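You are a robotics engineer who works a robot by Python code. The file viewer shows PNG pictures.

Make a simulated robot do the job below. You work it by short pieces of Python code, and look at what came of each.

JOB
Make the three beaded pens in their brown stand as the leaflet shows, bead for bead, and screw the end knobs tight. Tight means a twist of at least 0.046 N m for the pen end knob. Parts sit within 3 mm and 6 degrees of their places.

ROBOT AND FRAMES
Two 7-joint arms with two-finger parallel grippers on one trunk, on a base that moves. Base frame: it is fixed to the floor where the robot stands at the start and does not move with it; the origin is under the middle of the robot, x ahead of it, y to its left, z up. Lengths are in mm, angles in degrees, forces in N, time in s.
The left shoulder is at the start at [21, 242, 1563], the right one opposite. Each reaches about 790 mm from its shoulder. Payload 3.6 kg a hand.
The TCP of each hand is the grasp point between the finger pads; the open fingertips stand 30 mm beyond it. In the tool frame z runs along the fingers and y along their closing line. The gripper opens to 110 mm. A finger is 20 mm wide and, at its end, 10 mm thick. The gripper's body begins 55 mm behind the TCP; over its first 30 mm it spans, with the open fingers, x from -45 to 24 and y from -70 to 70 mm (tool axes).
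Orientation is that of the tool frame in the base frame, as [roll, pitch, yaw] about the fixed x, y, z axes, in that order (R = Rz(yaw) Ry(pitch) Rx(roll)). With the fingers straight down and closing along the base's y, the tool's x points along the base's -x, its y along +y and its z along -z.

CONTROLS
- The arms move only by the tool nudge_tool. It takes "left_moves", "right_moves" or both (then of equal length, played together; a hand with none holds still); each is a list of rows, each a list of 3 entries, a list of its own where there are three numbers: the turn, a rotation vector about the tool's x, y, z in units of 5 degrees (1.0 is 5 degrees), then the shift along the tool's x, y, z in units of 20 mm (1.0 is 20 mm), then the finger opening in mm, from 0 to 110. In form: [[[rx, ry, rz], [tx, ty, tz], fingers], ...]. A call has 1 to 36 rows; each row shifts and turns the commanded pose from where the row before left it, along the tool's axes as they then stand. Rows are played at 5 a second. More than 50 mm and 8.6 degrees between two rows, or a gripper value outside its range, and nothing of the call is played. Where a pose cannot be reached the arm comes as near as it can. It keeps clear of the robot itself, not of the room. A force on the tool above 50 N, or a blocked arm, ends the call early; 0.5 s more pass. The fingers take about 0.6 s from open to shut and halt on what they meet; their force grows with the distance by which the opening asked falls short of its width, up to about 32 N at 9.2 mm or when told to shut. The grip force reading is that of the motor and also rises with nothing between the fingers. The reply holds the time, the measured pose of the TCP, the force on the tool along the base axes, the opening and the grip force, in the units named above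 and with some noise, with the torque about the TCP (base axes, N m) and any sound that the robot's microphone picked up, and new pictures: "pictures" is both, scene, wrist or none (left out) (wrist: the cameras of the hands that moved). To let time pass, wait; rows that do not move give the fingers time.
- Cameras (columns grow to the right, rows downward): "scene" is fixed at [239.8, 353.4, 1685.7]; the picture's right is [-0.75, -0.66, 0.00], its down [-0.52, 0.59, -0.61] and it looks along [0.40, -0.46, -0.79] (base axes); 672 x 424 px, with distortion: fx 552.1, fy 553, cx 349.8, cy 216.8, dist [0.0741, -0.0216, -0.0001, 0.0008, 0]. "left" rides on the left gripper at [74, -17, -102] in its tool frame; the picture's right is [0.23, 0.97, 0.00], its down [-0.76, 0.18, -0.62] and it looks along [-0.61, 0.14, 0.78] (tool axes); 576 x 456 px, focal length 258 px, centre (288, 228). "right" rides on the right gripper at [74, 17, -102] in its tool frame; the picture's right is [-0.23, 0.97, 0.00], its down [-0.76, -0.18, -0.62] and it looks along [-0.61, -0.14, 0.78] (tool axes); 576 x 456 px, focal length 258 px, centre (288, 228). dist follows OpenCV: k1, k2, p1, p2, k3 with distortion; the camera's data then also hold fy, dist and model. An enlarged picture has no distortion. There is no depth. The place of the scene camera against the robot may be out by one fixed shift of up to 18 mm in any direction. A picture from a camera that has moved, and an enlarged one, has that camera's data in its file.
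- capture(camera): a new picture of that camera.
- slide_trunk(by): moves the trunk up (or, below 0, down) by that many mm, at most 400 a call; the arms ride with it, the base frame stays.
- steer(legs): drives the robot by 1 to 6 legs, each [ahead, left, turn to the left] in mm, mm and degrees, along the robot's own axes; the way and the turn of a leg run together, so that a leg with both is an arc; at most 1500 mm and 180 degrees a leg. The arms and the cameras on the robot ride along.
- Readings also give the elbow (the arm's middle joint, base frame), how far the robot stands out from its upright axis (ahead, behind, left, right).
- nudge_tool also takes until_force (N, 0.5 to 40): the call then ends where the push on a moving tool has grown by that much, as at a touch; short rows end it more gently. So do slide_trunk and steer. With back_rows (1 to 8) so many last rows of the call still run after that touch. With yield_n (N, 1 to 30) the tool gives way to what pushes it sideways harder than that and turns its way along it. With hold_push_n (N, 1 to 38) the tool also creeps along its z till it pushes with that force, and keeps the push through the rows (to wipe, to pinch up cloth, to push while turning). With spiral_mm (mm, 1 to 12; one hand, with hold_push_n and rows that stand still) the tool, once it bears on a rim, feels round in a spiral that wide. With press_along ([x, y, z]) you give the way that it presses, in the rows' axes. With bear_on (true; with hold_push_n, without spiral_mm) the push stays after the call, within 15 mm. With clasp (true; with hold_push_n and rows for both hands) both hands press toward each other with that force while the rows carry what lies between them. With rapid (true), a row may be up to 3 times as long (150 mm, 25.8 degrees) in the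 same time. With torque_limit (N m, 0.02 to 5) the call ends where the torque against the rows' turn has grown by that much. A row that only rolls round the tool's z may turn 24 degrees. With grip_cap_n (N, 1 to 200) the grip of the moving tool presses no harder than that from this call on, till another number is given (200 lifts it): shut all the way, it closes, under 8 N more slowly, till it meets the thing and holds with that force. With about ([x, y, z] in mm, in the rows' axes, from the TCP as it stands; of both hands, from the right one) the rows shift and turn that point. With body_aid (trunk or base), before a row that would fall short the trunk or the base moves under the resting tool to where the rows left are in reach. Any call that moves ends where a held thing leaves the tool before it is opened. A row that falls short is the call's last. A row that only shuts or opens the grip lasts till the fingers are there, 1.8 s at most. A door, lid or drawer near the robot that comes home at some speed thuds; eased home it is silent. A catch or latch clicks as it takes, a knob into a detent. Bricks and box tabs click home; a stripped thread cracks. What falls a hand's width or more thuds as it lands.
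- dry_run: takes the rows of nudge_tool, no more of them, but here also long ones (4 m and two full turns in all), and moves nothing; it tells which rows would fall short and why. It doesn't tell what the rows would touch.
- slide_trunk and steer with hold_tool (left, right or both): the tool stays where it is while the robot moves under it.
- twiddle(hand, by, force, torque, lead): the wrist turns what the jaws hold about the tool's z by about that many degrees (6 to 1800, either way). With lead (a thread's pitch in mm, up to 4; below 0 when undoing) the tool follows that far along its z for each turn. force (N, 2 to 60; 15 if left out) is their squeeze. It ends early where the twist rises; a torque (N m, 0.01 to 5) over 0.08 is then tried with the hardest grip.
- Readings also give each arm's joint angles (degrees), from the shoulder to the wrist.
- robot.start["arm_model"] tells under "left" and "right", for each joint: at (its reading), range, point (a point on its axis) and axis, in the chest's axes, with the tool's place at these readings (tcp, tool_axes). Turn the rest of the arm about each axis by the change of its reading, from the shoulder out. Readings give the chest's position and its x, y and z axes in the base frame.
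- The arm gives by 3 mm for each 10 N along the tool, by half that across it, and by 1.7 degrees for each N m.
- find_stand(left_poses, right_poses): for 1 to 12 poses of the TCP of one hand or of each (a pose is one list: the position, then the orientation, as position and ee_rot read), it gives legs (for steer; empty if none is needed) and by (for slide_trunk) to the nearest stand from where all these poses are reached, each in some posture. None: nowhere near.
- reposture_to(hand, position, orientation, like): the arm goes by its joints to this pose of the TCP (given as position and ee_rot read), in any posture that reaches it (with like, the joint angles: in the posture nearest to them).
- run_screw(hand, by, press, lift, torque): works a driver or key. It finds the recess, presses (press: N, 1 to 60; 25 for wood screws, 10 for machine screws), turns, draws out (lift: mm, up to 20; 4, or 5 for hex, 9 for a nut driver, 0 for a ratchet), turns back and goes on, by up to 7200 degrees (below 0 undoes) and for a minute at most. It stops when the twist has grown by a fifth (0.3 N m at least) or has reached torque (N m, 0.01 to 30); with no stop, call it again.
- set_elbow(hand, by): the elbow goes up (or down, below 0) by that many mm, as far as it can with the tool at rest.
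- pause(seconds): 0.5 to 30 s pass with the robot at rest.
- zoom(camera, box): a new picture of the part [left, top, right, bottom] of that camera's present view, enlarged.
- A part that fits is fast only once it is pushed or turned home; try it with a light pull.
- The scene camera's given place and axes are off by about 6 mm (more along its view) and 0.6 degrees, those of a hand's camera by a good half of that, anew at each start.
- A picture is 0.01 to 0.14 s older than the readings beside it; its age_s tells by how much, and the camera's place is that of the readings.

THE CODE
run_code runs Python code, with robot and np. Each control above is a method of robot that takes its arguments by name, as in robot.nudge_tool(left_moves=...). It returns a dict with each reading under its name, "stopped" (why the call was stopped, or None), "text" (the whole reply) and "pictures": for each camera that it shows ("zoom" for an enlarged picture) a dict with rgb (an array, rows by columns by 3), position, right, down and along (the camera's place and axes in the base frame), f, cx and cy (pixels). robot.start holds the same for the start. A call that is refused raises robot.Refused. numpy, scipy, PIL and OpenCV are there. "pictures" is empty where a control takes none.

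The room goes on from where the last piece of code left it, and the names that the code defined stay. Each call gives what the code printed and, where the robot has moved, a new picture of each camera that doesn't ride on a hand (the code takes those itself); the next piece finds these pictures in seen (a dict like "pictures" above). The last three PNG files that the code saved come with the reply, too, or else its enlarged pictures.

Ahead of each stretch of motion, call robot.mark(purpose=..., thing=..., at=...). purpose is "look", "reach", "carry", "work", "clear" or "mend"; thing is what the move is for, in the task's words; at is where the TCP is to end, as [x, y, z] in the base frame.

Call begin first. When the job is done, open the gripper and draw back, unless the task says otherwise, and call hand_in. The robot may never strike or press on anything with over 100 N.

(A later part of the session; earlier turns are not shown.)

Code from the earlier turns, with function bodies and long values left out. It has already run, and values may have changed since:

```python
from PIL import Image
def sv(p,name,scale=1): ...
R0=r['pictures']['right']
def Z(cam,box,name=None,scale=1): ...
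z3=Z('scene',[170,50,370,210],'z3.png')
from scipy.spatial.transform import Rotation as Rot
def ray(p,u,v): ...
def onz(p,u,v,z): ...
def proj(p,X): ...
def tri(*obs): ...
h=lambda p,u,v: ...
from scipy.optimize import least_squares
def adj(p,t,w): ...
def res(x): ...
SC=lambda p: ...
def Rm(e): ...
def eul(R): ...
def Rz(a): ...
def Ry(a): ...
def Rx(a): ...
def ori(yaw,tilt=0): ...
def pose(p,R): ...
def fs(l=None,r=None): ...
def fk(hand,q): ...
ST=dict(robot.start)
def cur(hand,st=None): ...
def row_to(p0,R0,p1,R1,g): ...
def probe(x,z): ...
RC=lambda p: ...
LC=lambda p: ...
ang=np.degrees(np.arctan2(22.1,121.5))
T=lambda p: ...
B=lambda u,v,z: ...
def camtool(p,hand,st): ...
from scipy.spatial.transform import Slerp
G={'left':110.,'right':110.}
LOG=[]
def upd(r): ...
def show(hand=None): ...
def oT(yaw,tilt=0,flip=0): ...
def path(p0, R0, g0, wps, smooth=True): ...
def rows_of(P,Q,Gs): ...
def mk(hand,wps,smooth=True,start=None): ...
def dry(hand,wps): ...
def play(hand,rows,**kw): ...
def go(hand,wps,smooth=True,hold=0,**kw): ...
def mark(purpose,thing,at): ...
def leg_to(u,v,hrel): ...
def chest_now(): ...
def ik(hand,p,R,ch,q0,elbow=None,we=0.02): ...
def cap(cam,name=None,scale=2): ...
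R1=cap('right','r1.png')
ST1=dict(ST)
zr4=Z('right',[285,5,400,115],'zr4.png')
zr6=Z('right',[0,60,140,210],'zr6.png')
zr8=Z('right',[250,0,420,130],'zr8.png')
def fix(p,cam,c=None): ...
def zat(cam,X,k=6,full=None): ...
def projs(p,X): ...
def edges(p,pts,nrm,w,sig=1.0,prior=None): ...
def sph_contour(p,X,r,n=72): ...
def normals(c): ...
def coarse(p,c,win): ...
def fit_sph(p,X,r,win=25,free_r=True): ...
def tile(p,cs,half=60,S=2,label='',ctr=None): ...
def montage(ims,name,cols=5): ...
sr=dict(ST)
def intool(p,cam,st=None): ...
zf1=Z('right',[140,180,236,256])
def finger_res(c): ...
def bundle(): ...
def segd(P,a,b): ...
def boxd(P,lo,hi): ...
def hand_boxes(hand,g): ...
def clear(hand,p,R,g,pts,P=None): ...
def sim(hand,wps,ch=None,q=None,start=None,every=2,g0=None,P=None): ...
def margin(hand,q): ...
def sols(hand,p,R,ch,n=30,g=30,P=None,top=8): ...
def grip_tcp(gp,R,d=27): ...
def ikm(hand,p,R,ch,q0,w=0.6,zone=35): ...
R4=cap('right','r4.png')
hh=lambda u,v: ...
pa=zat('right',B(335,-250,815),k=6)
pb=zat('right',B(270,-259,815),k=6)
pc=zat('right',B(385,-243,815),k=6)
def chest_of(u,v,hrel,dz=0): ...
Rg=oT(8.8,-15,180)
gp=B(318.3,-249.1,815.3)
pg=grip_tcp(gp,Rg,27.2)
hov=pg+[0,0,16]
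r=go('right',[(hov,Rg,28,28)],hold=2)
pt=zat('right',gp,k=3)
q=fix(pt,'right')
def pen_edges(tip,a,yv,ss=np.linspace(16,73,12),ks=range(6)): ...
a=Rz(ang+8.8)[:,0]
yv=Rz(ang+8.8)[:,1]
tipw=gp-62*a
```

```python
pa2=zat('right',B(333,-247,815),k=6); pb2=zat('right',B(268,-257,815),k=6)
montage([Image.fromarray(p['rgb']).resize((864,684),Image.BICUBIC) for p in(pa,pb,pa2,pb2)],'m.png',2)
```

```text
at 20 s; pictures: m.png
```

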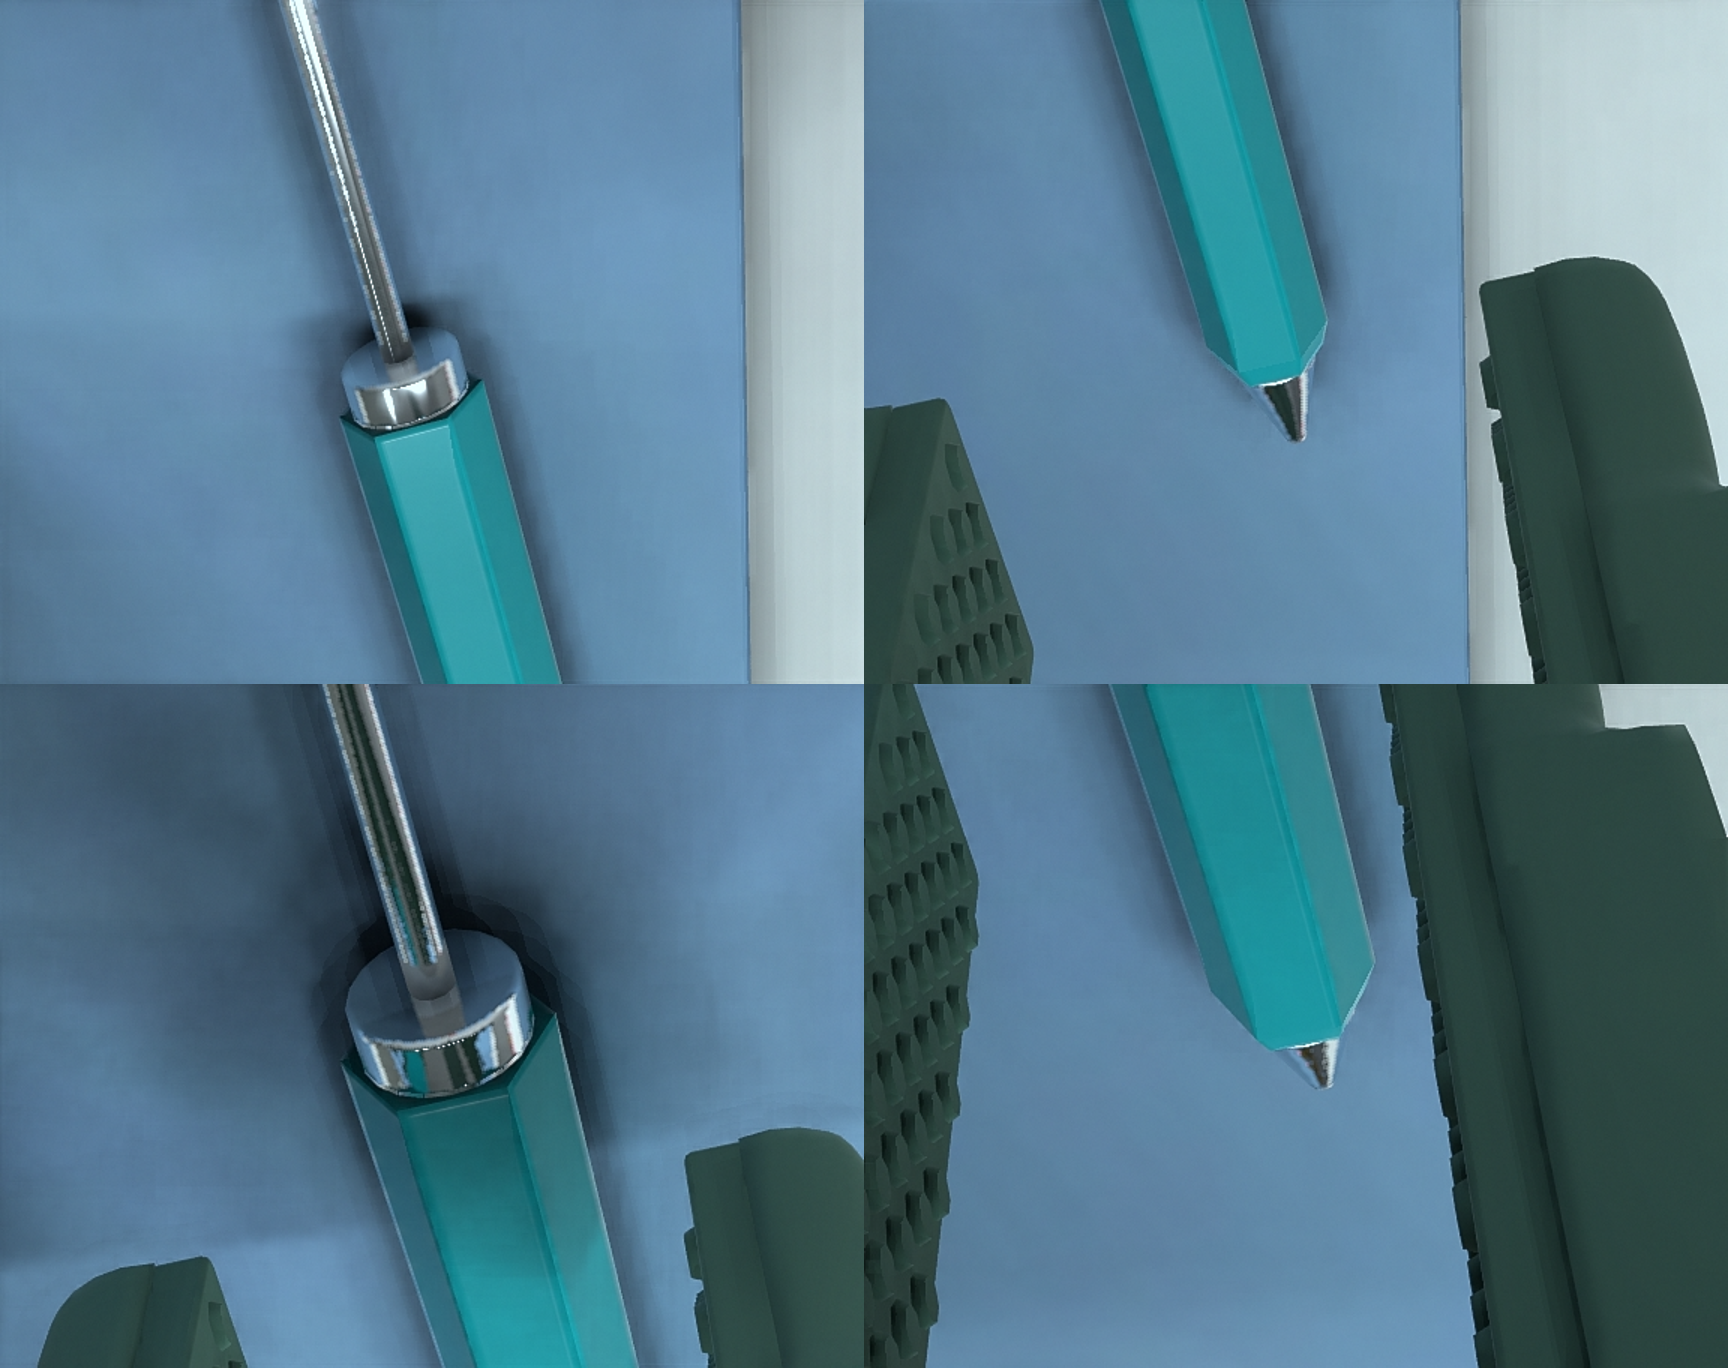

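```python
m=lambda p,u,v,ox=0,oy=0:(fix(p,'right'),(u-ox+.5)/1.5-.5,(v-oy+.5)/1.5-.5)
pp={}
for n,o in [('topL',[m(pa,341,416),m(pa2,342,1062,0,684)]),('topR',[m(pa,483,380),m(pa2,556,1014,0,684)]),('flatL',[m(pa,378,438),m(pa2,399,1112,0,684)]),('flatR',[m(pa,449,422),m(pa2,509,1088,0,684)]),
 ('botL',[m(pb,1207,348,864),m(pb2,1210,990,864,684)]),('botR',[m(pb,1327,322,864),m(pb2,1375,962,864,684)]),('tip',[m(pb,1298,439,864),m(pb2,1325,1085,864,684)])]:
    X,e=tri(*o); pp[n]=T(X); print(n,T(X),e,'| near view at z',T(onz(*o[1],815.3+6*(n[0]=='f'))))
print(np.linalg.norm(pp['topL']-pp['topR']),np.linalg.norm(pp['botL']-pp['botR']))
```

```text
topL [ 327.21 -240.37  810.17] [0.4, 0.4] | near view at z [ 331.27 -241.06  815.3 ]
topR [ 329.29 -254.29  810.1 ] [0.5, 0.5] | near view at z [ 333.4  -254.48  815.3 ]
flatL [ 327.38 -243.91  815.83] [0.3, 0.3] | near view at z [ 331.91 -244.43  821.3 ]
flatR [ 328.05 -250.83  815.38] [0.5, 0.5] | near view at z [ 332.96 -251.15  821.3 ]
botL [ 266.38 -249.56  809.37] [0.4, 0.4] | near view at z [ 273.99 -249.9   815.3 ]
botR [ 268.84 -263.61  809.89] [0.5, 0.5] | near view at z [ 275.78 -263.43  815.3 ]
tip [ 253.5  -259.17  811.21] [0.5, 0.5] | near view at z [ 259.33 -259.26  815.3 ]
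14.078482541527952 14.27933661788273
at 20 s; pictures: none, as the robot has not moved
```

```python
gp=B(319.4,-249.7,815.3); pg=grip_tcp(gp,Rg,27.2)
def lin(hand,segs,g=None,R1=None):
    # straight pieces: (target, mm per row); orientation is set in the first piece
    p,R=cur(hand); P=[p];Q=[R]; R1=R if R1 is None else R1
    for k,(t,v) in enumerate(segs):
        t=np.array(t,float); n=max(1,int(np.ceil(np.linalg.norm(t-P[-1])/v-1e-6))); a=P[-1]; S=Slerp([0,1],Rot.from_matrix([Q[-1],R1]))
        for i in range(1,n+1): P.append(a+(t-a)*i/n); Q.append(S(i/n).as_matrix())
    return rows_of(P,Q,[G[hand] if g is None else g]*len(P))
rows=lin('right',[(pg+[0,0,3],5),(pg-[0,0,5],1)],R1=Rg)
r=play('right',rows,until_force=3); print(r['text']); show('right'); print(cur('right')[0]-pg)
```

```text
STOP stopped in row 9 (right hand): the force on the tool changed by as much as was asked; the commanded pose now lies on the row's line, as far along as the tool got
clock: 22.4
left_position: [272.9, -61.9, 715.7]
left_ee_rot: [180.0, 0.0, -114.1]
left_force: [0.7, 0.0, 0.3]
left_wrist_torque: [0.0, -0.01, -0.02]
left_finger_gap: 110.0
left_grip_force: 0.0
left_joint angles: [4.7, 0.6, -27.1, 97.0, 38.7, -116.8, 66.2]
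left_elbow: [47.9, -241.4, 908.5]
right_position: [928.4, -262.5, 841.1]
right_ee_rot: [-179.9, 14.8, 19.3]
right_force: [-0.6, -0.2, 1.9]
right_wrist_torque: [-0.03, 0.0, 0.02]
right_finger_gap: 27.8
right_grip_force: 0.2
right_joint angles: [43.3, 33.8, 25.8, 45.8, 137.1, 138.4, -46.2]
right_elbow: [710.6, -370.0, 1034.3]
right joints allow a turn about the tool's z of: [230.0, -130.0]
trunk travel left (down, up): [-338.0, 425.0]
robot x, y, heading: [221.7, -407.6, 65.9]
stands out: [502.0, 280.0, 304.0, 692.0]
chest position: [244.4, -368.7, 1226.1]
chest axes: [[0.405, 0.907, -0.1157], [-0.9131, 0.4077, 0.0], [0.0472, 0.1057, 0.9933]]
stopped in row 9 (right hand): the force on the tool changed by as much as was asked; the commanded pose now lies on the row's line, as far along as the tool got
right T [ 326.09 -246.84  841.1 ] z [-0.253, -0.038, -0.967] x [0.955, 0.151, -0.255] gap 27.8 gf 0.2 F [-0.6, -0.2, 1.9] M [-0.03, 0.0, 0.02] 
   q [43.3, 33.8, 25.8, 45.8, 137.1, 138.4, -46.2] elbow T [  92.57 -313.63 1034.3 ]
   stopped: stopped in row 9 (right hand): the force on the tool changed by as much as was asked; the commanded pose now lies on the row's line, as far along as the tool got | clock 22.4
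[-0.58  1.71 -0.47]
at 22 s; pictures: scene
```

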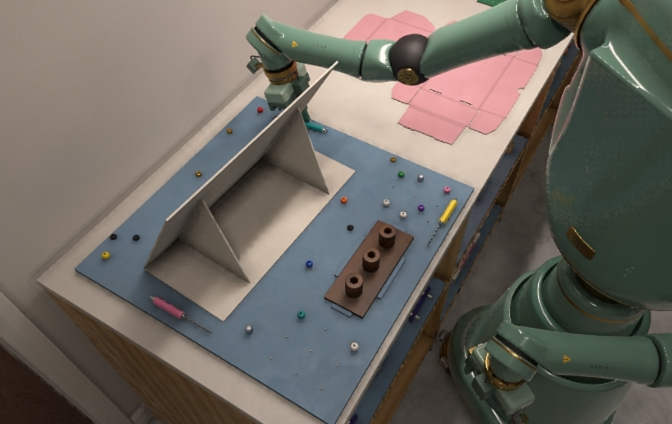

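```python
def line_pts(A,Bp,n): return A+np.linspace(0,1,n)[:,None]*(Bp-A)
def pen_frame(x,tip0,R0):
    R=R0@Rot.from_rotvec(np.radians(x[3:6])).as_matrix(); return tip0+R0@x[:3],R
# pen frame: x along the pen (tip to rod), y through two corners
def pen_model(q,tip,R,rc=6.85,rod=True,s0=16,s1=73):
    a=R[:,0]; out=[]; c=np.array(q['position'])
    vs=[np.cos(k*np.pi/3)*R[:,1]+np.sin(k*np.pi/3)*R[:,2] for k in range(6)]
    vis=[((vs[k]+vs[(k+1)%6])@(c-(tip+45*a+rc*vs[k])))>0 for k in range(6)]
    for k in range(6):
        if vis[k] or vis[k-1]: out.append(('sil' if vis[k]!=vis[k-1] else 'in',line_pts(tip+s0*a+rc*vs[k],tip+s1*a+rc*vs[k],24)))
    if rod:
        n=np.cross(a,c-tip); n/=np.linalg.norm(n)
        for s in(1,-1): out.append(('rod',line_pts(tip+83*a+1.5*s*n,tip+128*a+1.5*s*n,20)))
    return out
pt=zat('right',gp,k=3); q=intool(pt,'right')
P_,R_=cur('right')
tipt=R_.T@(gp-62*a-P_); Rp=R_.T@Rz(ang+8.8); print(tipt,Rp.round(3).tolist())
tile(pt,[projs(q,np.vstack([l for _,l in pen_model(q,tipt,Rp)])),projs(q,[tipt]),projs(q,line_pts(np.array([-50,0,43.]),np.array([30,0,22.]),30))],228,2,ctr=(288,228)).save('m.png')
```

```text
[-60.17   1.65  42.58] [[0.967, 0.003, -0.255], [0.003, -1.0, -0.002], [-0.255, 0.001, -0.967]]
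at 22 s; pictures: m.png
```

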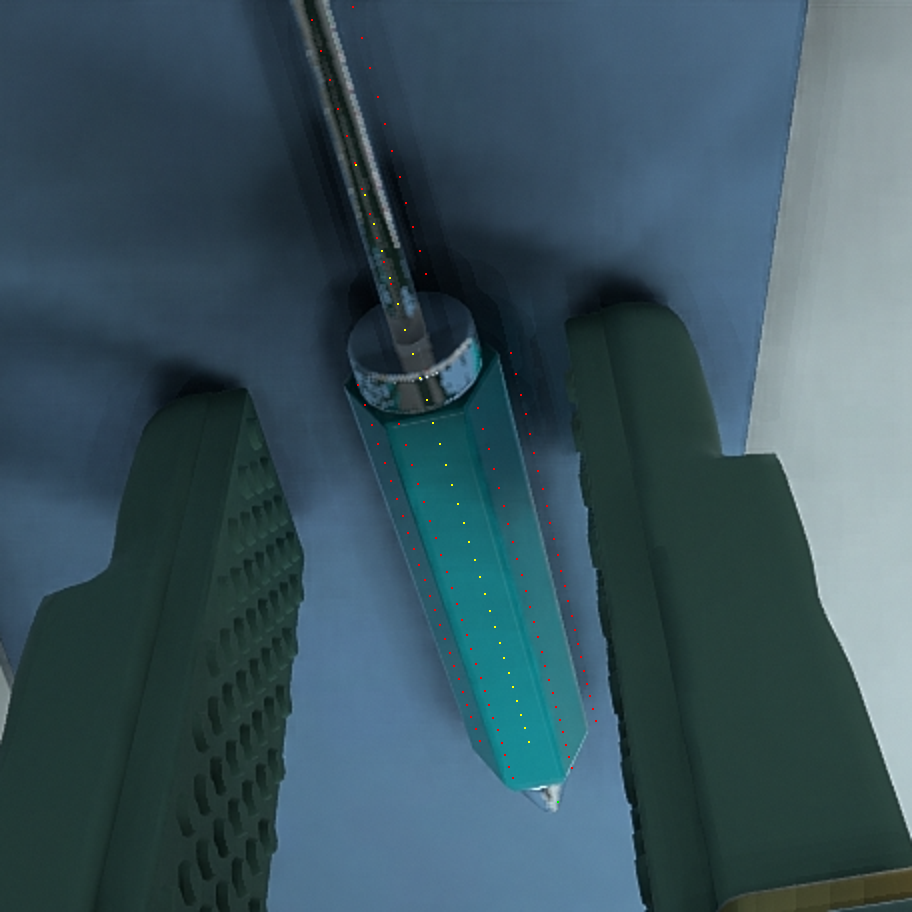

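```python
c=camtool(pt,'right',ST); print(c['position'],np.round(c['right'],4).tolist(),np.round(c['along'],4).tolist())
for i in range(2):
    r=upd(robot.pause(seconds=0.5)); p=cap('right'); c=camtool(p,'right',ST)
    print(r['right_position'],r['right_ee_rot'],r['right_force'],p['position'],c['position'],np.round(c['right'],4).tolist(),np.round(c['along'],4).tolist())
print(pt['position'])
for l in LOG[-9:]: print(l['clock'],l['right_position'],l['right_ee_rot'])
print(pa['position'],pa2['position'])
```

```text
[  73.29   16.87 -100.38] [-0.2277, 0.9738, -0.0006] [-0.6074, -0.1415, 0.7816]
[928.4, -262.5, 841.1] [-179.9, 14.8, 19.3] [0.4, 0.1, 1.5] [1025.1 -246.7  919.4] [  73.29   16.87 -100.38] [-0.2277, 0.9738, -0.0005] [-0.6075, -0.1417, 0.7816]
[928.4, -262.5, 841.1] [-179.9, 14.8, 19.3] [-0.3, 0.1, 2.5] [1025.1 -246.7  919.4] [  73.29   16.87 -100.38] [-0.2276, 0.9738, -0.0004] [-0.6075, -0.1417, 0.7817]
[1025.1 -246.7  919.4]
10.2 [878.4, -81.1, 1292.4] [-179.9, -9.8, 10.3]
10.7 [878.4, -81.1, 1292.4] [-179.9, -9.8, 10.3]
12.5 [942.3, -269.9, 1283.0] [179.8, 9.7, 18.4]
17.3 [942.1, -269.1, 943.3] [179.7, 9.7, 18.3]
17.9 [942.1, -269.0, 943.0] [179.7, 9.7, 18.3]
20.1 [928.7, -263.5, 858.1] [179.9, 15.3, 19.1]
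22.4 [928.4, -262.5, 841.1] [-179.9, 14.8, 19.3]
22.9 [928.4, -262.5, 841.1] [-179.9, 14.8, 19.3]
23.5 [928.4, -262.5, 841.1] [-179.9, 14.8, 19.3]
[1032.6 -255.4 1032. ] [1026.8 -247.3  934.8]
at 23 s; pictures: scene
```

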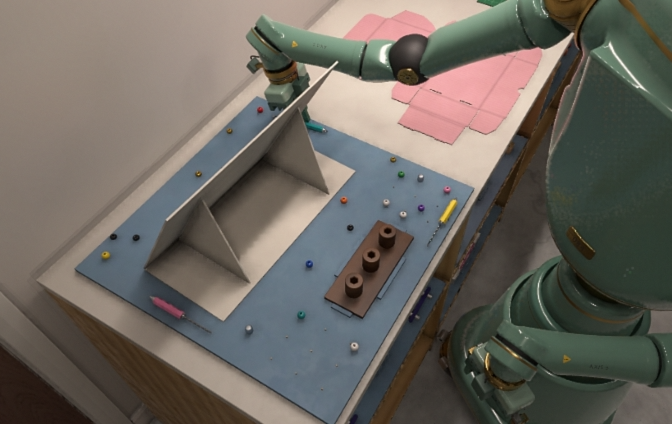

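```python
stA=[l for l in LOG if l['clock']==17.9][0]; stB=[l for l in LOG if l['clock']==20.1][0]; stC=dict(ST)
pa3=zat('right',B(333,-247,815),k=6)
Image.fromarray(pa3['rgb']).resize((864,684),Image.BICUBIC).save('m.png')
for p,st in[(pa,stA),(pa2,stB),(pa3,stC)]:
    c=camtool(p,'right',st); print(c['position'],np.round(c['right'],4).tolist(),np.round(c['along'],4).tolist())
    ch=(np.array(st['chest position']),np.array(st['chest axes']).T); x,R,_=fk('right',st['right_joint angles']); print('   fk-read',ch[1]@x+ch[0]-st['right_position'])
```

```text
[  73.91   16.04 -102.84] [-0.2279, 0.9737, 0.0005] [-0.6069, -0.1424, 0.7819]
   fk-read [-0.63  1.12  1.25]
[ 74.29  16.97 -99.81] [-0.2256, 0.9742, 0.0009] [-0.6063, -0.141, 0.7827]
   fk-read [-0.61  0.8   1.36]
[  73.29   16.87 -100.38] [-0.2276, 0.9738, -0.0004] [-0.6075, -0.1417, 0.7817]
   fk-read [ 0.06 -0.27  1.04]
at 23 s; pictures: m.png
```

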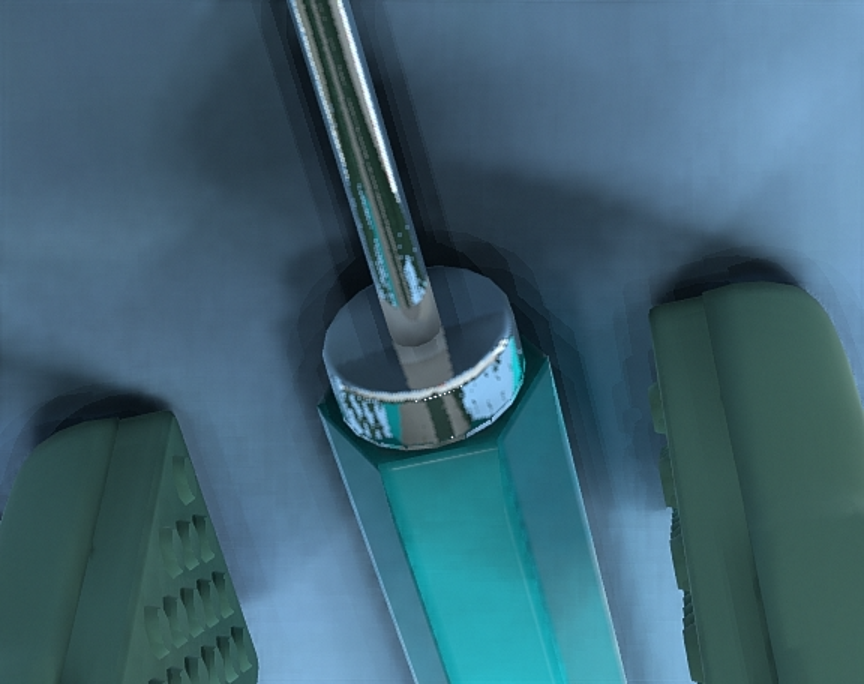

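```python
cs=[camtool(p,'right',st) for p,st in[(pa,stA),(pa2,stB),(pa3,stC),(R0,robot.start),(R1,ST1),(zf1,sr)]]
mp=np.mean([c['position'] for c in cs],0); mR=Rot.from_matrix([np.array([c['right'],c['down'],c['along']]).T for c in cs]).mean().as_matrix()
print(mp,mR.T.round(4).tolist())
def remount(p,P,R,mp=mp,mR=mR):
    q=dict(p); q['position']=P+R@mp; q['right'],q['down'],q['along']=(R@mR).T; return q
px=lambda u,v:((u+.5)/1.5-.5,(v+.5)/1.5-.5)
for mode in('cam','tcp','fk'):
    print(mode)
    for p,st,c1,c2 in[(pa,stA,(341,416),(483,380)),(pa2,stB,(342,378),(556,330)),(pa3,stC,(318,405),(550,355))]:
        if mode=='cam': q=p
        elif mode=='tcp': q=remount(p,*cur('right',st))
        else:
            ch=(np.array(st['chest position']),np.array(st['chest axes']).T); x,R,_=fk('right',st['right_joint angles']); q=remount(p,ch[1]@x+ch[0],ch[1]@R)
        q=fix(q,'right'); A,Bq=T(onz(q,*px(*c1),815.4)),T(onz(q,*px(*c2),815.4)); print('  ',(A+Bq)/2,np.linalg.norm(A-Bq).round(2))
```

```text
[  73.7    17.2  -100.85] [[-0.2272, 0.9738, 0.0004], [-0.7616, -0.1775, -0.6233], [-0.6069, -0.1419, 0.782]]
cam
   [ 330.55 -247.15  815.4 ] 13.66
   [ 332.41 -247.77  815.4 ] 13.57
   [ 330.57 -246.92  815.4 ] 13.82
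tcp
   [ 331.07 -248.55  815.4 ] 13.54
   [ 331.06 -247.98  815.4 ] 13.71
   [ 330.94 -247.09  815.4 ] 13.86
fk
   [ 329.86 -247.16  815.4 ] 13.62
   [ 329.61 -247.05  815.4 ] 13.87
   [ 330.05 -247.39  815.4 ] 14.0
at 23 s; pictures: none, as the robot has not moved
```

```python
def rel(hand,dw,g=None,n=1):
    R=cur(hand)[1]; g=G[hand] if g is None else g
    return [[[0,0,0],list(map(float,R.T@np.array(dw,float)/20/n)),float(g)] for _ in range(n)]
def still(g,n=1): return [[[0,0,0],[0,0,0],float(g)] for _ in range(n)]
R_=cur('right')[1]
r=play('right',rel('right',np.array([0,0,1.3])+0.4*R_[:,1])+still(0,1)+still(0,2),grip_cap_n=20); show('right')
pt=zat('right',gp,k=3); sv(pt,'m.png',2)
```

```text
right T [ 325.91 -246.71  840.7 ] z [-0.254, -0.038, -0.966] x [0.955, 0.151, -0.257] gap 12.5 gf 18.8 F [-0.3, 0.7, -0.1] M [0.0, 0.0, 0.02] 
   q [43.4, 33.9, 25.6, 45.9, 137.0, 139.0, -46.4] elbow T [  95.37 -312.21 1034.7 ]
   stopped: None | clock 25.0
at 25 s; pictures: scene, m.png
```

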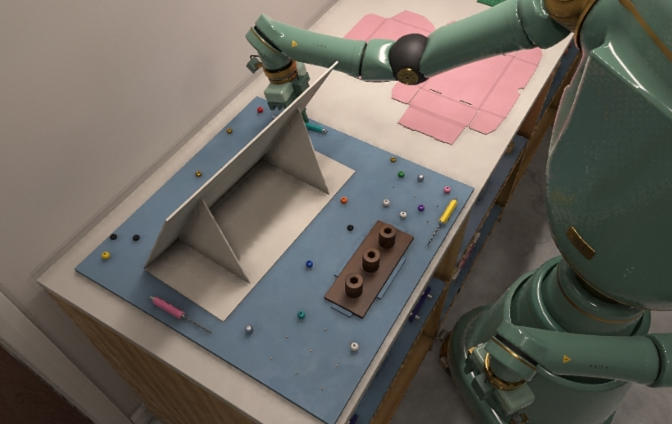

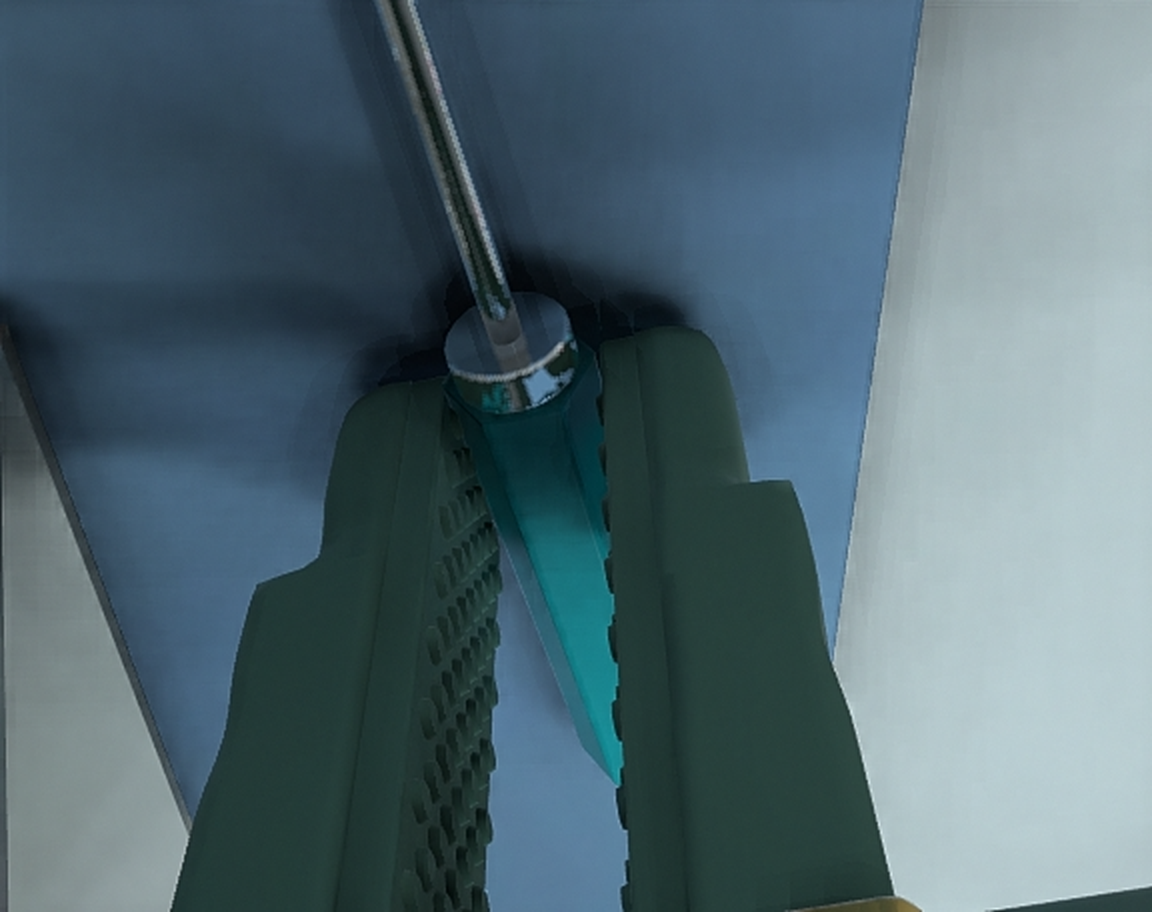

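```python
def hexpts(c,r,a0,n=8,lo=0.15):
    vs=[np.array(c)+r*Rz(ang+a0+60*k)[:,0] for k in range(7)]
    return [line_pts(vs[k]+(vs[k+1]-vs[k])*lo,vs[k]+(vs[k+1]-vs[k])*(1-lo),n) for k in range(6)]
def circ(c,r,n=60,ax=None):
    t=np.linspace(0,2*np.pi,n,endpoint=False); R=np.eye(3) if ax is None else ax
    return np.array(c)+r*(np.cos(t)[:,None]*R[:,0]+np.sin(t)[:,None]*R[:,1])
def fit_model(views,model,x0,ws=(5,3,2),prior=None,fs_=0.5):
    # views: (picture, camera); model(x,camera)-> list of polylines (3D)
    x=np.array(x0,float)
    for w in ws:
        E=[]
        for p,q in views:
            ls=[projs(q,l) for l in model(x,q)]; c=np.vstack(ls); t=np.vstack([np.gradient(l,axis=0) for l in ls]); t/=np.linalg.norm(t,axis=1)[:,None]
            n=np.stack([t[:,1],-t[:,0]],1); e,g=edges(p,c,n,w); H,W=p['rgb'].shape[:2]
            ok=(c[:,0]>2)&(c[:,0]<W-3)&(c[:,1]>2)&(c[:,1]<H-3)
            E.append((e,n,np.clip(g/np.median(g[ok]),0,1)*ok))
        def f(x):
            r=[((np.vstack([projs(q,l) for l in model(x,q)])-e)*n).sum(1)*wt for (p,q),(e,n,wt) in zip(views,E)]
            if prior is not None: r.append(prior(x))
            return np.concatenate(r)
        s=least_squares(f,x,loss='cauchy',f_scale=fs_); x=s.x
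    return x,float(np.median(np.abs(s.fun)))
SOCK={}; ims=[]
zr4['cam']='right'; q4=fix(zr4,'right'); full=cap('scene')
for n,v in(('L',62),('M',0),('R',-62)):
    ps=zat('scene',B(0,v,851.8),full=full); qs=fix(ps,'scene')
    mod=lambda x,q:hexpts(B(x[0],x[1],x[5]),x[3],x[2])+[circ(B(x[0],x[1],x[5]),x[4])]
    for p,q in((ps,qs),(zr4,q4)):
        c0=np.array([0,v,851.8]); off=coarse(p,projs(q,circ(B(*c0),18)),25); c0=T(onz(q,*(proj(q,B(*c0))+off),851.8))
        x,e=fit_model([(p,q)],mod,[c0[0],c0[1],8,9.2,18,851.8],prior=lambda x:[(x[5]-851.8)*100]); print(n,p['cam'],x,round(e,2))
        ims.append(tile(p,[projs(q,np.vstack(mod(x,q)))],75,2,n)); SOCK[n,p['cam']]=x
montage(ims,'m.png',6)
def sim(hand,wps,ch=None,q=None,start=None,every=2,g0=None,P=None):
    ch=ch or chest_now(); q=np.array(ST[hand+'_joint angles']) if q is None else q
    p,R=start or cur(hand); Ps,Q,Gs=path(p,R,G[hand] if g0 is None else g0,wps)
    for i in range(len(Ps)):
        q,e,pts=ikm(hand,Ps[i],Q[i],ch,q,w=0.6)
        if every and (i%every==0 or i==len(Ps)-1): print(i,T(Ps[i]).round(0),'q',q.round(0),'err',round(e,1),'elb',pts[3].round(0),'wr',pts[5].round(0),'clr',clear(hand,Ps[i],Q[i],Gs[i],pts,P))
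    return q
w1=[(B(326,-256,875),None,None,20),(B(290,-295,920),oT(12,8,180),None,35)]
q=sim('right',w1)
Rp=oT(38,75,180)
q=sim('right',[(B(130,-250,1040),oT(28,45,180),0),(grip_tcp(B(0,0,935),Rp),Rp,0),(grip_tcp(B(0,0,871),Rp),Rp,0)],ch=chest_of(-393,-263,55.7,-190),q=q,start=(B(290,-295,1070),oT(12,8,180)))
```

```text
L scene [  1.73  60.43   0.26   8.67  15.72 851.8 ] 0.19
L right [  1.3   53.13  30.51   9.07  17.32 851.8 ] 0.49
M scene [  1.85  -1.6    0.56   8.67  15.76 851.8 ] 0.13
M right [  2.76  -1.94  -1.29   9.2   17.44 851.8 ] 0.27
R scene [  1.9  -64.02  11.01   8.85  16.14 851.8 ] 0.16
R right [  2.69 -58.91   2.27   9.62  18.03 851.8 ] 0.42
0 [ 326. -247.  841.] q [ 44.  34.  26.  45. 137. 138. -46.] err 0.0 elb [  94. -310. 1038.] wr [ 374. -239. 1024.] clr (6, 29)
2 [ 326. -252.  859.] q [ 42.  36.  23.  50. 137. 145. -49.] err 0.0 elb [  95. -322. 1037.] wr [ 373. -244. 1042.] clr (14, 39)
4 [ 313. -270.  891.] q [ 27.  39.  23.  73. 144. 153. -48.] err 0.0 elb [  76. -377. 1015.] wr [ 335. -266. 1080.] clr (28, 68)
6 [ 293. -292.  916.] q [ 14.  36.  33.  95. 145. 150. -45.] err 0.0 elb [  38. -415.  986.] wr [ 273. -296. 1105.] clr (48, 67)
7 [ 290. -295.  920.] q [ 12.  35.  34.  98. 145. 149. -45.] err 0.0 elb [  32. -418.  982.] wr [ 264. -300. 1108.] clr (51, 68)
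0 [ 290. -295. 1070.] q [ 16.  34.  29.  89. 142. 146. -44.] err 0.0 elb [  24. -412. 1140.] wr [ 264. -300. 1258.] clr (86, 136)
2 [ 260. -287. 1064.] q [ 10.  26.  34. 102. 141. 141. -44.] err 0.0 elb [ -17. -408. 1109.] wr [ 214. -302. 1248.] clr (66, 113)
4 [ 201. -270. 1053.] q [  3.   6.  40. 121. 143. 123. -44.] err 0.0 elb [-117. -380. 1068.] wr [ 118. -306. 1220.] clr (52, 98)
6 [ 143. -250. 1041.] q [ -7. -11.  38. 132. 156.  95. -39.] err 0.0 elb [-225. -374. 1064.] wr [  31. -308. 1183.] clr (55, 121)
8 [  96. -197. 1018.] q [-22.  -9.  19. 131. 157.  66. -12.] err 0.0 elb [-264. -436. 1076.] wr [ -32. -273. 1135.] clr (85, 142)
10 [  53. -131.  990.] q [-24.  -9.   4. 121. 142.  45.  12.] err 0.0 elb [-277. -438. 1080.] wr [ -84. -222. 1084.] clr (136, 180)
12 [ 11. -65. 962.] q [-21. -12.  -5. 106. 112.  31.  44.] err 0.0 elb [-284. -411. 1079.] wr [-132. -169. 1031.] clr (187, 235)
14 [-18. -20. 917.] q [-12.  -4. -19.  86.  79.  42.  82.] err 0.0 elb [-229. -397. 1065.] wr [-163. -132.  967.] clr (229, 283)
16 [-21. -16. 878.] q [ -7.  -1. -24.  74.  72.  48.  94.] err 0.0 elb [-202. -383. 1061.] wr [-165. -129.  927.] clr (242, 301)
at 25 s; pictures: m.png
```

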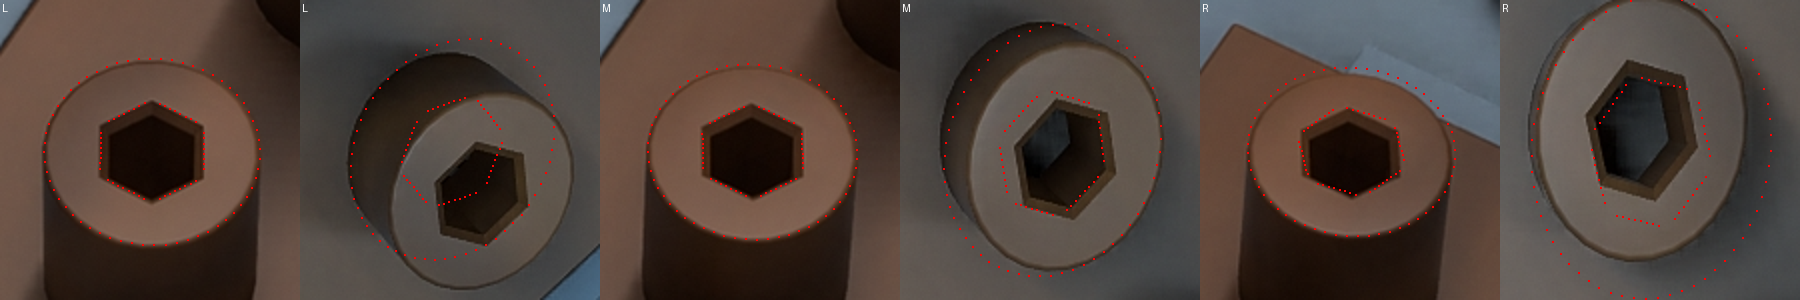

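```python
ims=[]
for n,v in(('L',60.5),('M',-1.6),('R',-63.6)):
    ps=zat('scene',B(0,v,851.8),full=full); qs=fix(ps,'scene'); oo=[]
    for p,q in((ps,qs),(zr4,q4)):
        c0=np.array([1.8,v,851.8]); off=coarse(p,projs(q,circ(B(*c0),15.4)),15); c0=T(onz(q,*(proj(q,B(*c0))+off),851.8))
        x,e=fit_model([(p,q)],mod,[c0[0],c0[1],0,9.0,15.4,851.8],ws=(2.5,2,1.5),prior=lambda x:[(x[5]-851.8)*100]); print(n,p['cam'],x,round(e,2))
        ims.append(tile(p,[projs(q,np.vstack(mod(x,q)))],75,2,n)); SOCK[n,p['cam']]=x; oo.append((q,*proj(q,B(x[0],x[1],x[5]))))
    X,e=tri(*oo); print('   tri',T(X),e)
montage(ims,'m.png',6)
```

```text
L scene [  1.79  60.51  -0.     8.68  15.58 851.8 ] 0.09
L right [  1.87  62.4   -0.1    8.78  15.48 851.8 ] 0.19
   tri [  1.6   61.55 853.75] [0.4, 0.4]
M scene [  1.86  -1.5   -0.03   8.69  15.64 851.8 ] 0.08
M right [  1.86   0.25  -0.03   8.8   15.3  851.8 ] 0.06
   tri [  1.62  -0.29 853.79] [0.4, 0.4]
R scene [  1.84 -63.54  -0.25   8.72  15.59 851.8 ] 0.16
R right [  1.88 -61.77  -0.09   8.79  15.25 851.8 ] 0.05
   tri [  1.6  -62.06 853.93] [0.4, 0.4]
at 25 s; pictures: m.png
```

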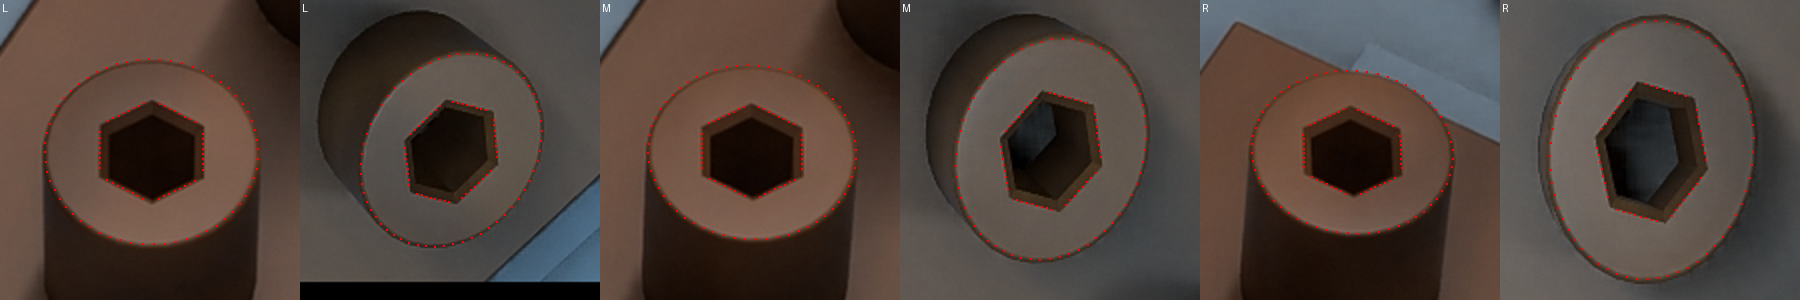

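```python
SK={'L':B(1.5,61.7,854),'M':B(1.5,-0.2,854),'R':B(1.5,-62.1,854)}
Rp=oT(30,75,180)
mark('carry','teal pen',grip_tcp(SK['M']+[0,0,18],Rp))
print(dry('right',w1))
r=go('right',w1); show('right')
r=upd(robot.slide_trunk(by=150)); show('right'); print(T(ST['chest position']),ST['chest axes'],ST['trunk travel left (down, up)'])
pt2=Z('right',[180,80,372,232],'m.png',1.5)
hov=grip_tcp(SK['M']+[0,0,62.5+12],Rp,27.2)
w2=[(B(140,-235,1040),oT(24,42,180),0),(hov+[0,0,25],Rp,0),(hov,Rp,0,20)]
print(dry('right',w2+[(hov-[0,0,56],Rp,0)])); sim('right',w2)
```

```text
(7, 'every row is in reach')
right T [ 290.24 -295.31  923.  ] z [0.138, 0.031, -0.99] x [0.969, 0.204, 0.141] gap 12.4 gf 18.7 F [-0.1, -0.6, 0.5] M [-0.01, -0.01, 0.01] 
   q [14.7, 33.0, 35.8, 98.4, 137.8, 154.2, -51.6] elbow T [  30.93 -404.97  974.3 ]
   stopped: None | clock 26.8
right T [ 289.73 -296.43 1069.7 ] z [0.136, 0.03, -0.99] x [0.969, 0.204, 0.139] gap 12.4 gf 18.8 F [-1.4, 0.1, -0.7] M [-0.02, -0.01, -0.02] 
   q [20.9, 26.0, 37.7, 92.7, 122.3, 154.9, -61.8] elbow T [  14.6  -371.81 1123.  ]
   stopped: None | clock 29.2
[-382.17 -254.82 1375.1 ] [[0.4075, 0.9126, -0.0321], [-0.9131, 0.4077, 0.0004], [0.0134, 0.0291, 0.9995]] [-488.0, 275.0]
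(16, "right hand would fall short: row 7 (row 7: the arm would meet the robot's body; short by 21.0 mm and 3.0 degrees; another posture of the arm reaches the last pose; with body_aid the robot looks for a place from which the rows are in reach)")
0 [ 290. -296. 1070.] q [ 20.  27.  36.  93. 126. 154. -59.] err 0.0 elb [  18. -378. 1125.] wr [ 264. -302. 1258.] clr (86, 133)
2 [ 259. -284. 1064.] q [ 14.  20.  38. 105. 130. 146. -54.] err 0.0 elb [ -24. -375. 1098.] wr [ 212. -298. 1247.] clr (62, 110)
4 [ 197. -258. 1051.] q [  7.  -0.  41. 124. 138. 122. -48.] err 0.0 elb [-130. -344. 1066.] wr [ 111. -291. 1217.] clr (41, 90)
6 [ 138. -226. 1037.] q [ -9. -12.  31. 133. 151.  91. -30.] err 0.0 elb [-229. -374. 1066.] wr [  21. -278. 1177.] clr (50, 112)
8 [  89. -165. 1015.] q [-20. -10.  11. 129. 143.  65.  -0.] err 0.0 elb [-261. -418. 1077.] wr [ -46. -231. 1130.] clr (93, 146)
10 [  42. -100.  992.] q [-21. -10.  -5. 118. 120.  50.  30.] err 0.0 elb [-268. -419. 1080.] wr [-107. -178. 1080.] clr (146, 202)
12 [ -4. -37. 968.] q [-15.  -6. -18. 101.  89.  52.  61.] err 0.0 elb [-242. -400. 1070.] wr [-161. -126. 1028.] clr (197, 262)
14 [-21. -13. 940.] q [ -9.  -3. -26.  89.  78.  60.  74.] err 0.0 elb [-215. -382. 1064.] wr [-180. -105.  989.] clr (226, 290)
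15 [-21. -13. 936.] q [ -8.  -2. -27.  87.  78.  61.  75.] err 0.0 elb [-208. -382. 1063.] wr [-180. -105.  985.] clr (228, 291)
at 29 s; pictures: scene, m.png
```

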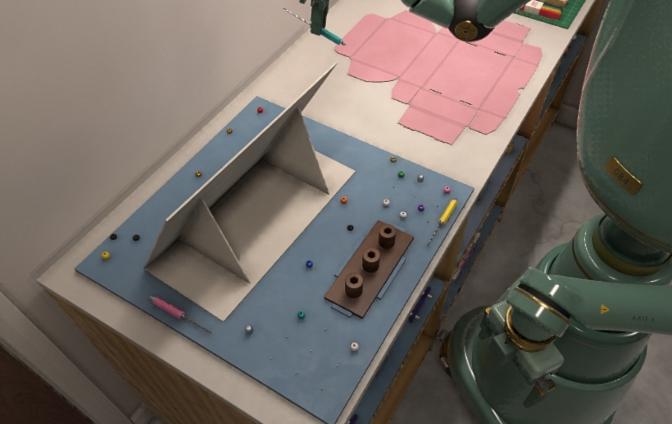

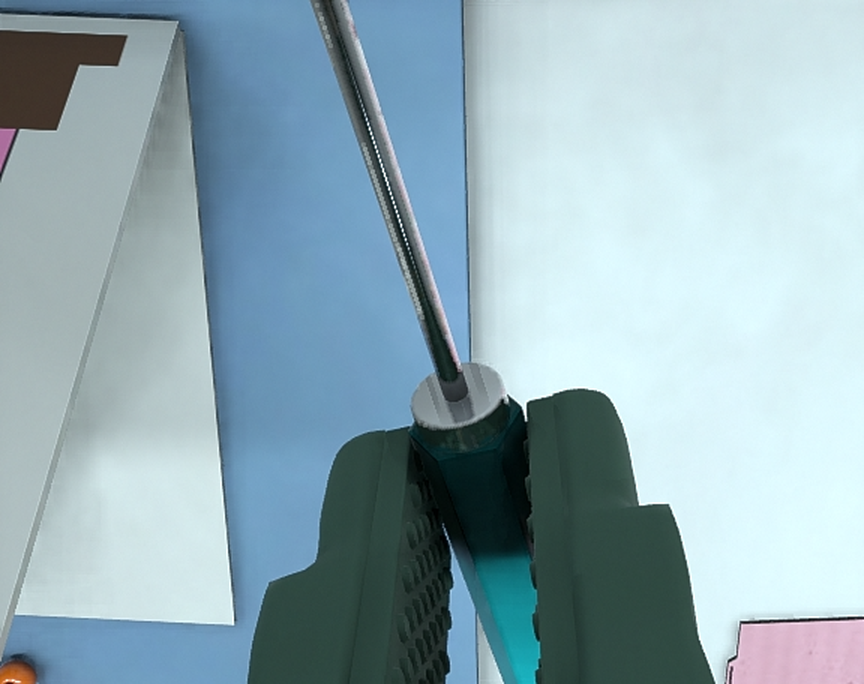

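```python
def evalp(hand,wps,ch=None,q=None,start=None,g0=None,P=None):
    ch=ch or chest_now(); q=np.array(ST[hand+'_joint angles']) if q is None else q
    p,R=start or cur(hand); Ps,Q,Gs=path(p,R,G[hand] if g0 is None else g0,wps); c=[];mm=[];es=[];el=[];dq=[]
    for i in range(len(Ps)):
        q1,e,pts=ikm(hand,Ps[i],Q[i],ch,q,w=0.6); dq.append(np.abs(q1-q).max()); q=q1; c.append(clear(hand,Ps[i],Q[i],Gs[i],pts,P)); mm.append(margin(hand,q).min()); es.append(e); el.append(pts[3])
    el=np.array(el)
    return dict(n=len(Ps)-1,clr=np.min(c,0).tolist(),margin=round(min(mm)),err=round(max(es),1),dq=round(max(dq)),elb_z=round(el[:,2].min()),elb_u=round(el[:,0].max()),q=q.round(0))
tail=[(hov+[0,0,22],Rp,0),(hov,Rp,0,20)]
C={'a':[(B(140,-290,975),oT(25,10,180),0),(B(50,-110,965),oT(35,35,180),0)],
   'b':[(B(150,-280,970),oT(35,25,180),0),(B(60,-100,965),oT(40,50,180),0)],
   'c':[(B(130,-270,965),oT(20,15,180),0),(B(45,-90,965),oT(28,45,180),0)],
   'd':[(B(160,-280,975),oT(45,20,180),0),(B(70,-100,965),oT(50,50,180),0)]}
for k,w in C.items(): print(k,dry('right',w+tail+[(hov-[0,0,56],Rp,0)]),evalp('right',w+tail))
```

```text
a (18, "right hand would fall short: row 12 (row 12: the arm would meet the robot's body; short by 23.0 mm and 7.0 degrees; another posture of the arm reaches the last pose; with body_aid the robot looks for a place from which the rows are in reach)") {'n': 17, 'clr': [18, 72], 'margin': 10, 'err': np.float64(0.0), 'dq': 17, 'elb_z': 1061, 'elb_u': 18, 'q': array([ -7.,  -1., -29.,  87.,  79.,  63.,  74.])}
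b (17, "right hand would fall short: row 11 (row 11: the arm would meet the robot's body; short by 33.0 mm and 7.0 degrees; another posture of the arm reaches the last pose; with body_aid the robot looks for a place from which the rows are in reach)") {'n': 15, 'clr': [37, 80], 'margin': 4, 'err': np.float64(0.0), 'dq': 29, 'elb_z': 1063, 'elb_u': 18, 'q': array([ -9.,  -4., -25.,  87.,  77.,  59.,  75.])}
c (17, 'every row is in reach') {'n': 16, 'clr': [20, 63], 'margin': 10, 'err': np.float64(0.0), 'dq': 16, 'elb_z': 1062, 'elb_u': 18, 'q': array([ -7.,  -0., -30.,  87.,  79.,  64.,  74.])}
d (18, 'right hand would fall short: row 10, 11, 12, 13, 14, 15, 16 (row 10: joint 2, 3 at its end (1 is at the shoulder); short by 30.0 mm and 5.0 degrees; another posture of the arm reaches the last pose; with body_aid the robot looks for a place from which the rows are in reach)') {'n': 16, 'clr': [25, 75], 'margin': 0, 'err': np.float64(8.0), 'dq': 38, 'elb_z': 1063, 'elb_u': 18, 'q': array([ -9.,  -5., -24.,  87.,  77.,  58.,  76.])}
at 29 s; pictures: scene
```

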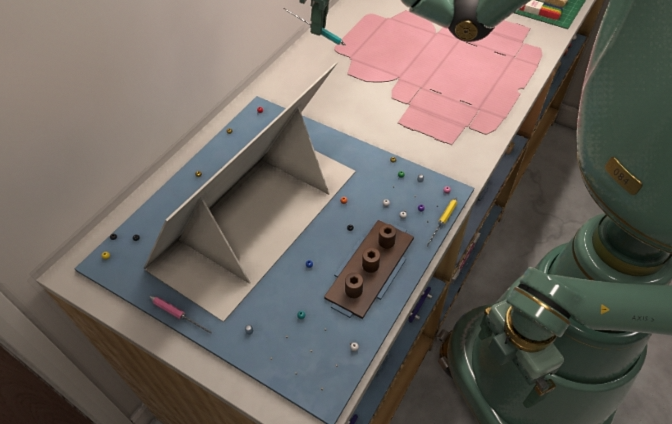

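```python
w=[(B(118,-282,965),oT(14,14,180),0),(B(42,-95,963),oT(20,44,180),0)]
d=dry('right',w+tail+[(hov-[0,0,56],Rp,0)]); e=evalp('right',w+tail); print(d,e)
if 'every row' in d[1] and e['clr'][0]>=20:
    r=go('right',w+tail,hold=2); show('right'); print(cur('right')[0]-hov)
    ps=zat('scene',SK['M']+[0,0,40],k=6); sv(ps,'s.png',2)
    cap('right','r.png'); cap('left','l.png',1.5)
```

```text
(18, 'every row is in reach') {'n': 17, 'clr': [36, 70], 'margin': 10, 'err': np.float64(0.0), 'dq': 13, 'elb_z': 1062, 'elb_u': 18, 'q': array([ -6.,   1., -32.,  87.,  81.,  67.,  74.])}
right T [-20.66 -13.01 936.7 ] z [0.834, 0.487, -0.259] x [0.225, 0.129, 0.966] gap 12.4 gf 18.8 F [0.9, -1.1, -0.2] M [-0.01, 0.0, 0.01] 
   q [-7.5, -1.5, -28.1, 87.8, 79.1, 61.8, 74.4] elbow T [-203.7  -386.18 1062.6 ]
   stopped: None | clock 33.9
[0.52 0.42 1.16]
at 34 s; pictures: scene, s.png, r.png, l.png
```

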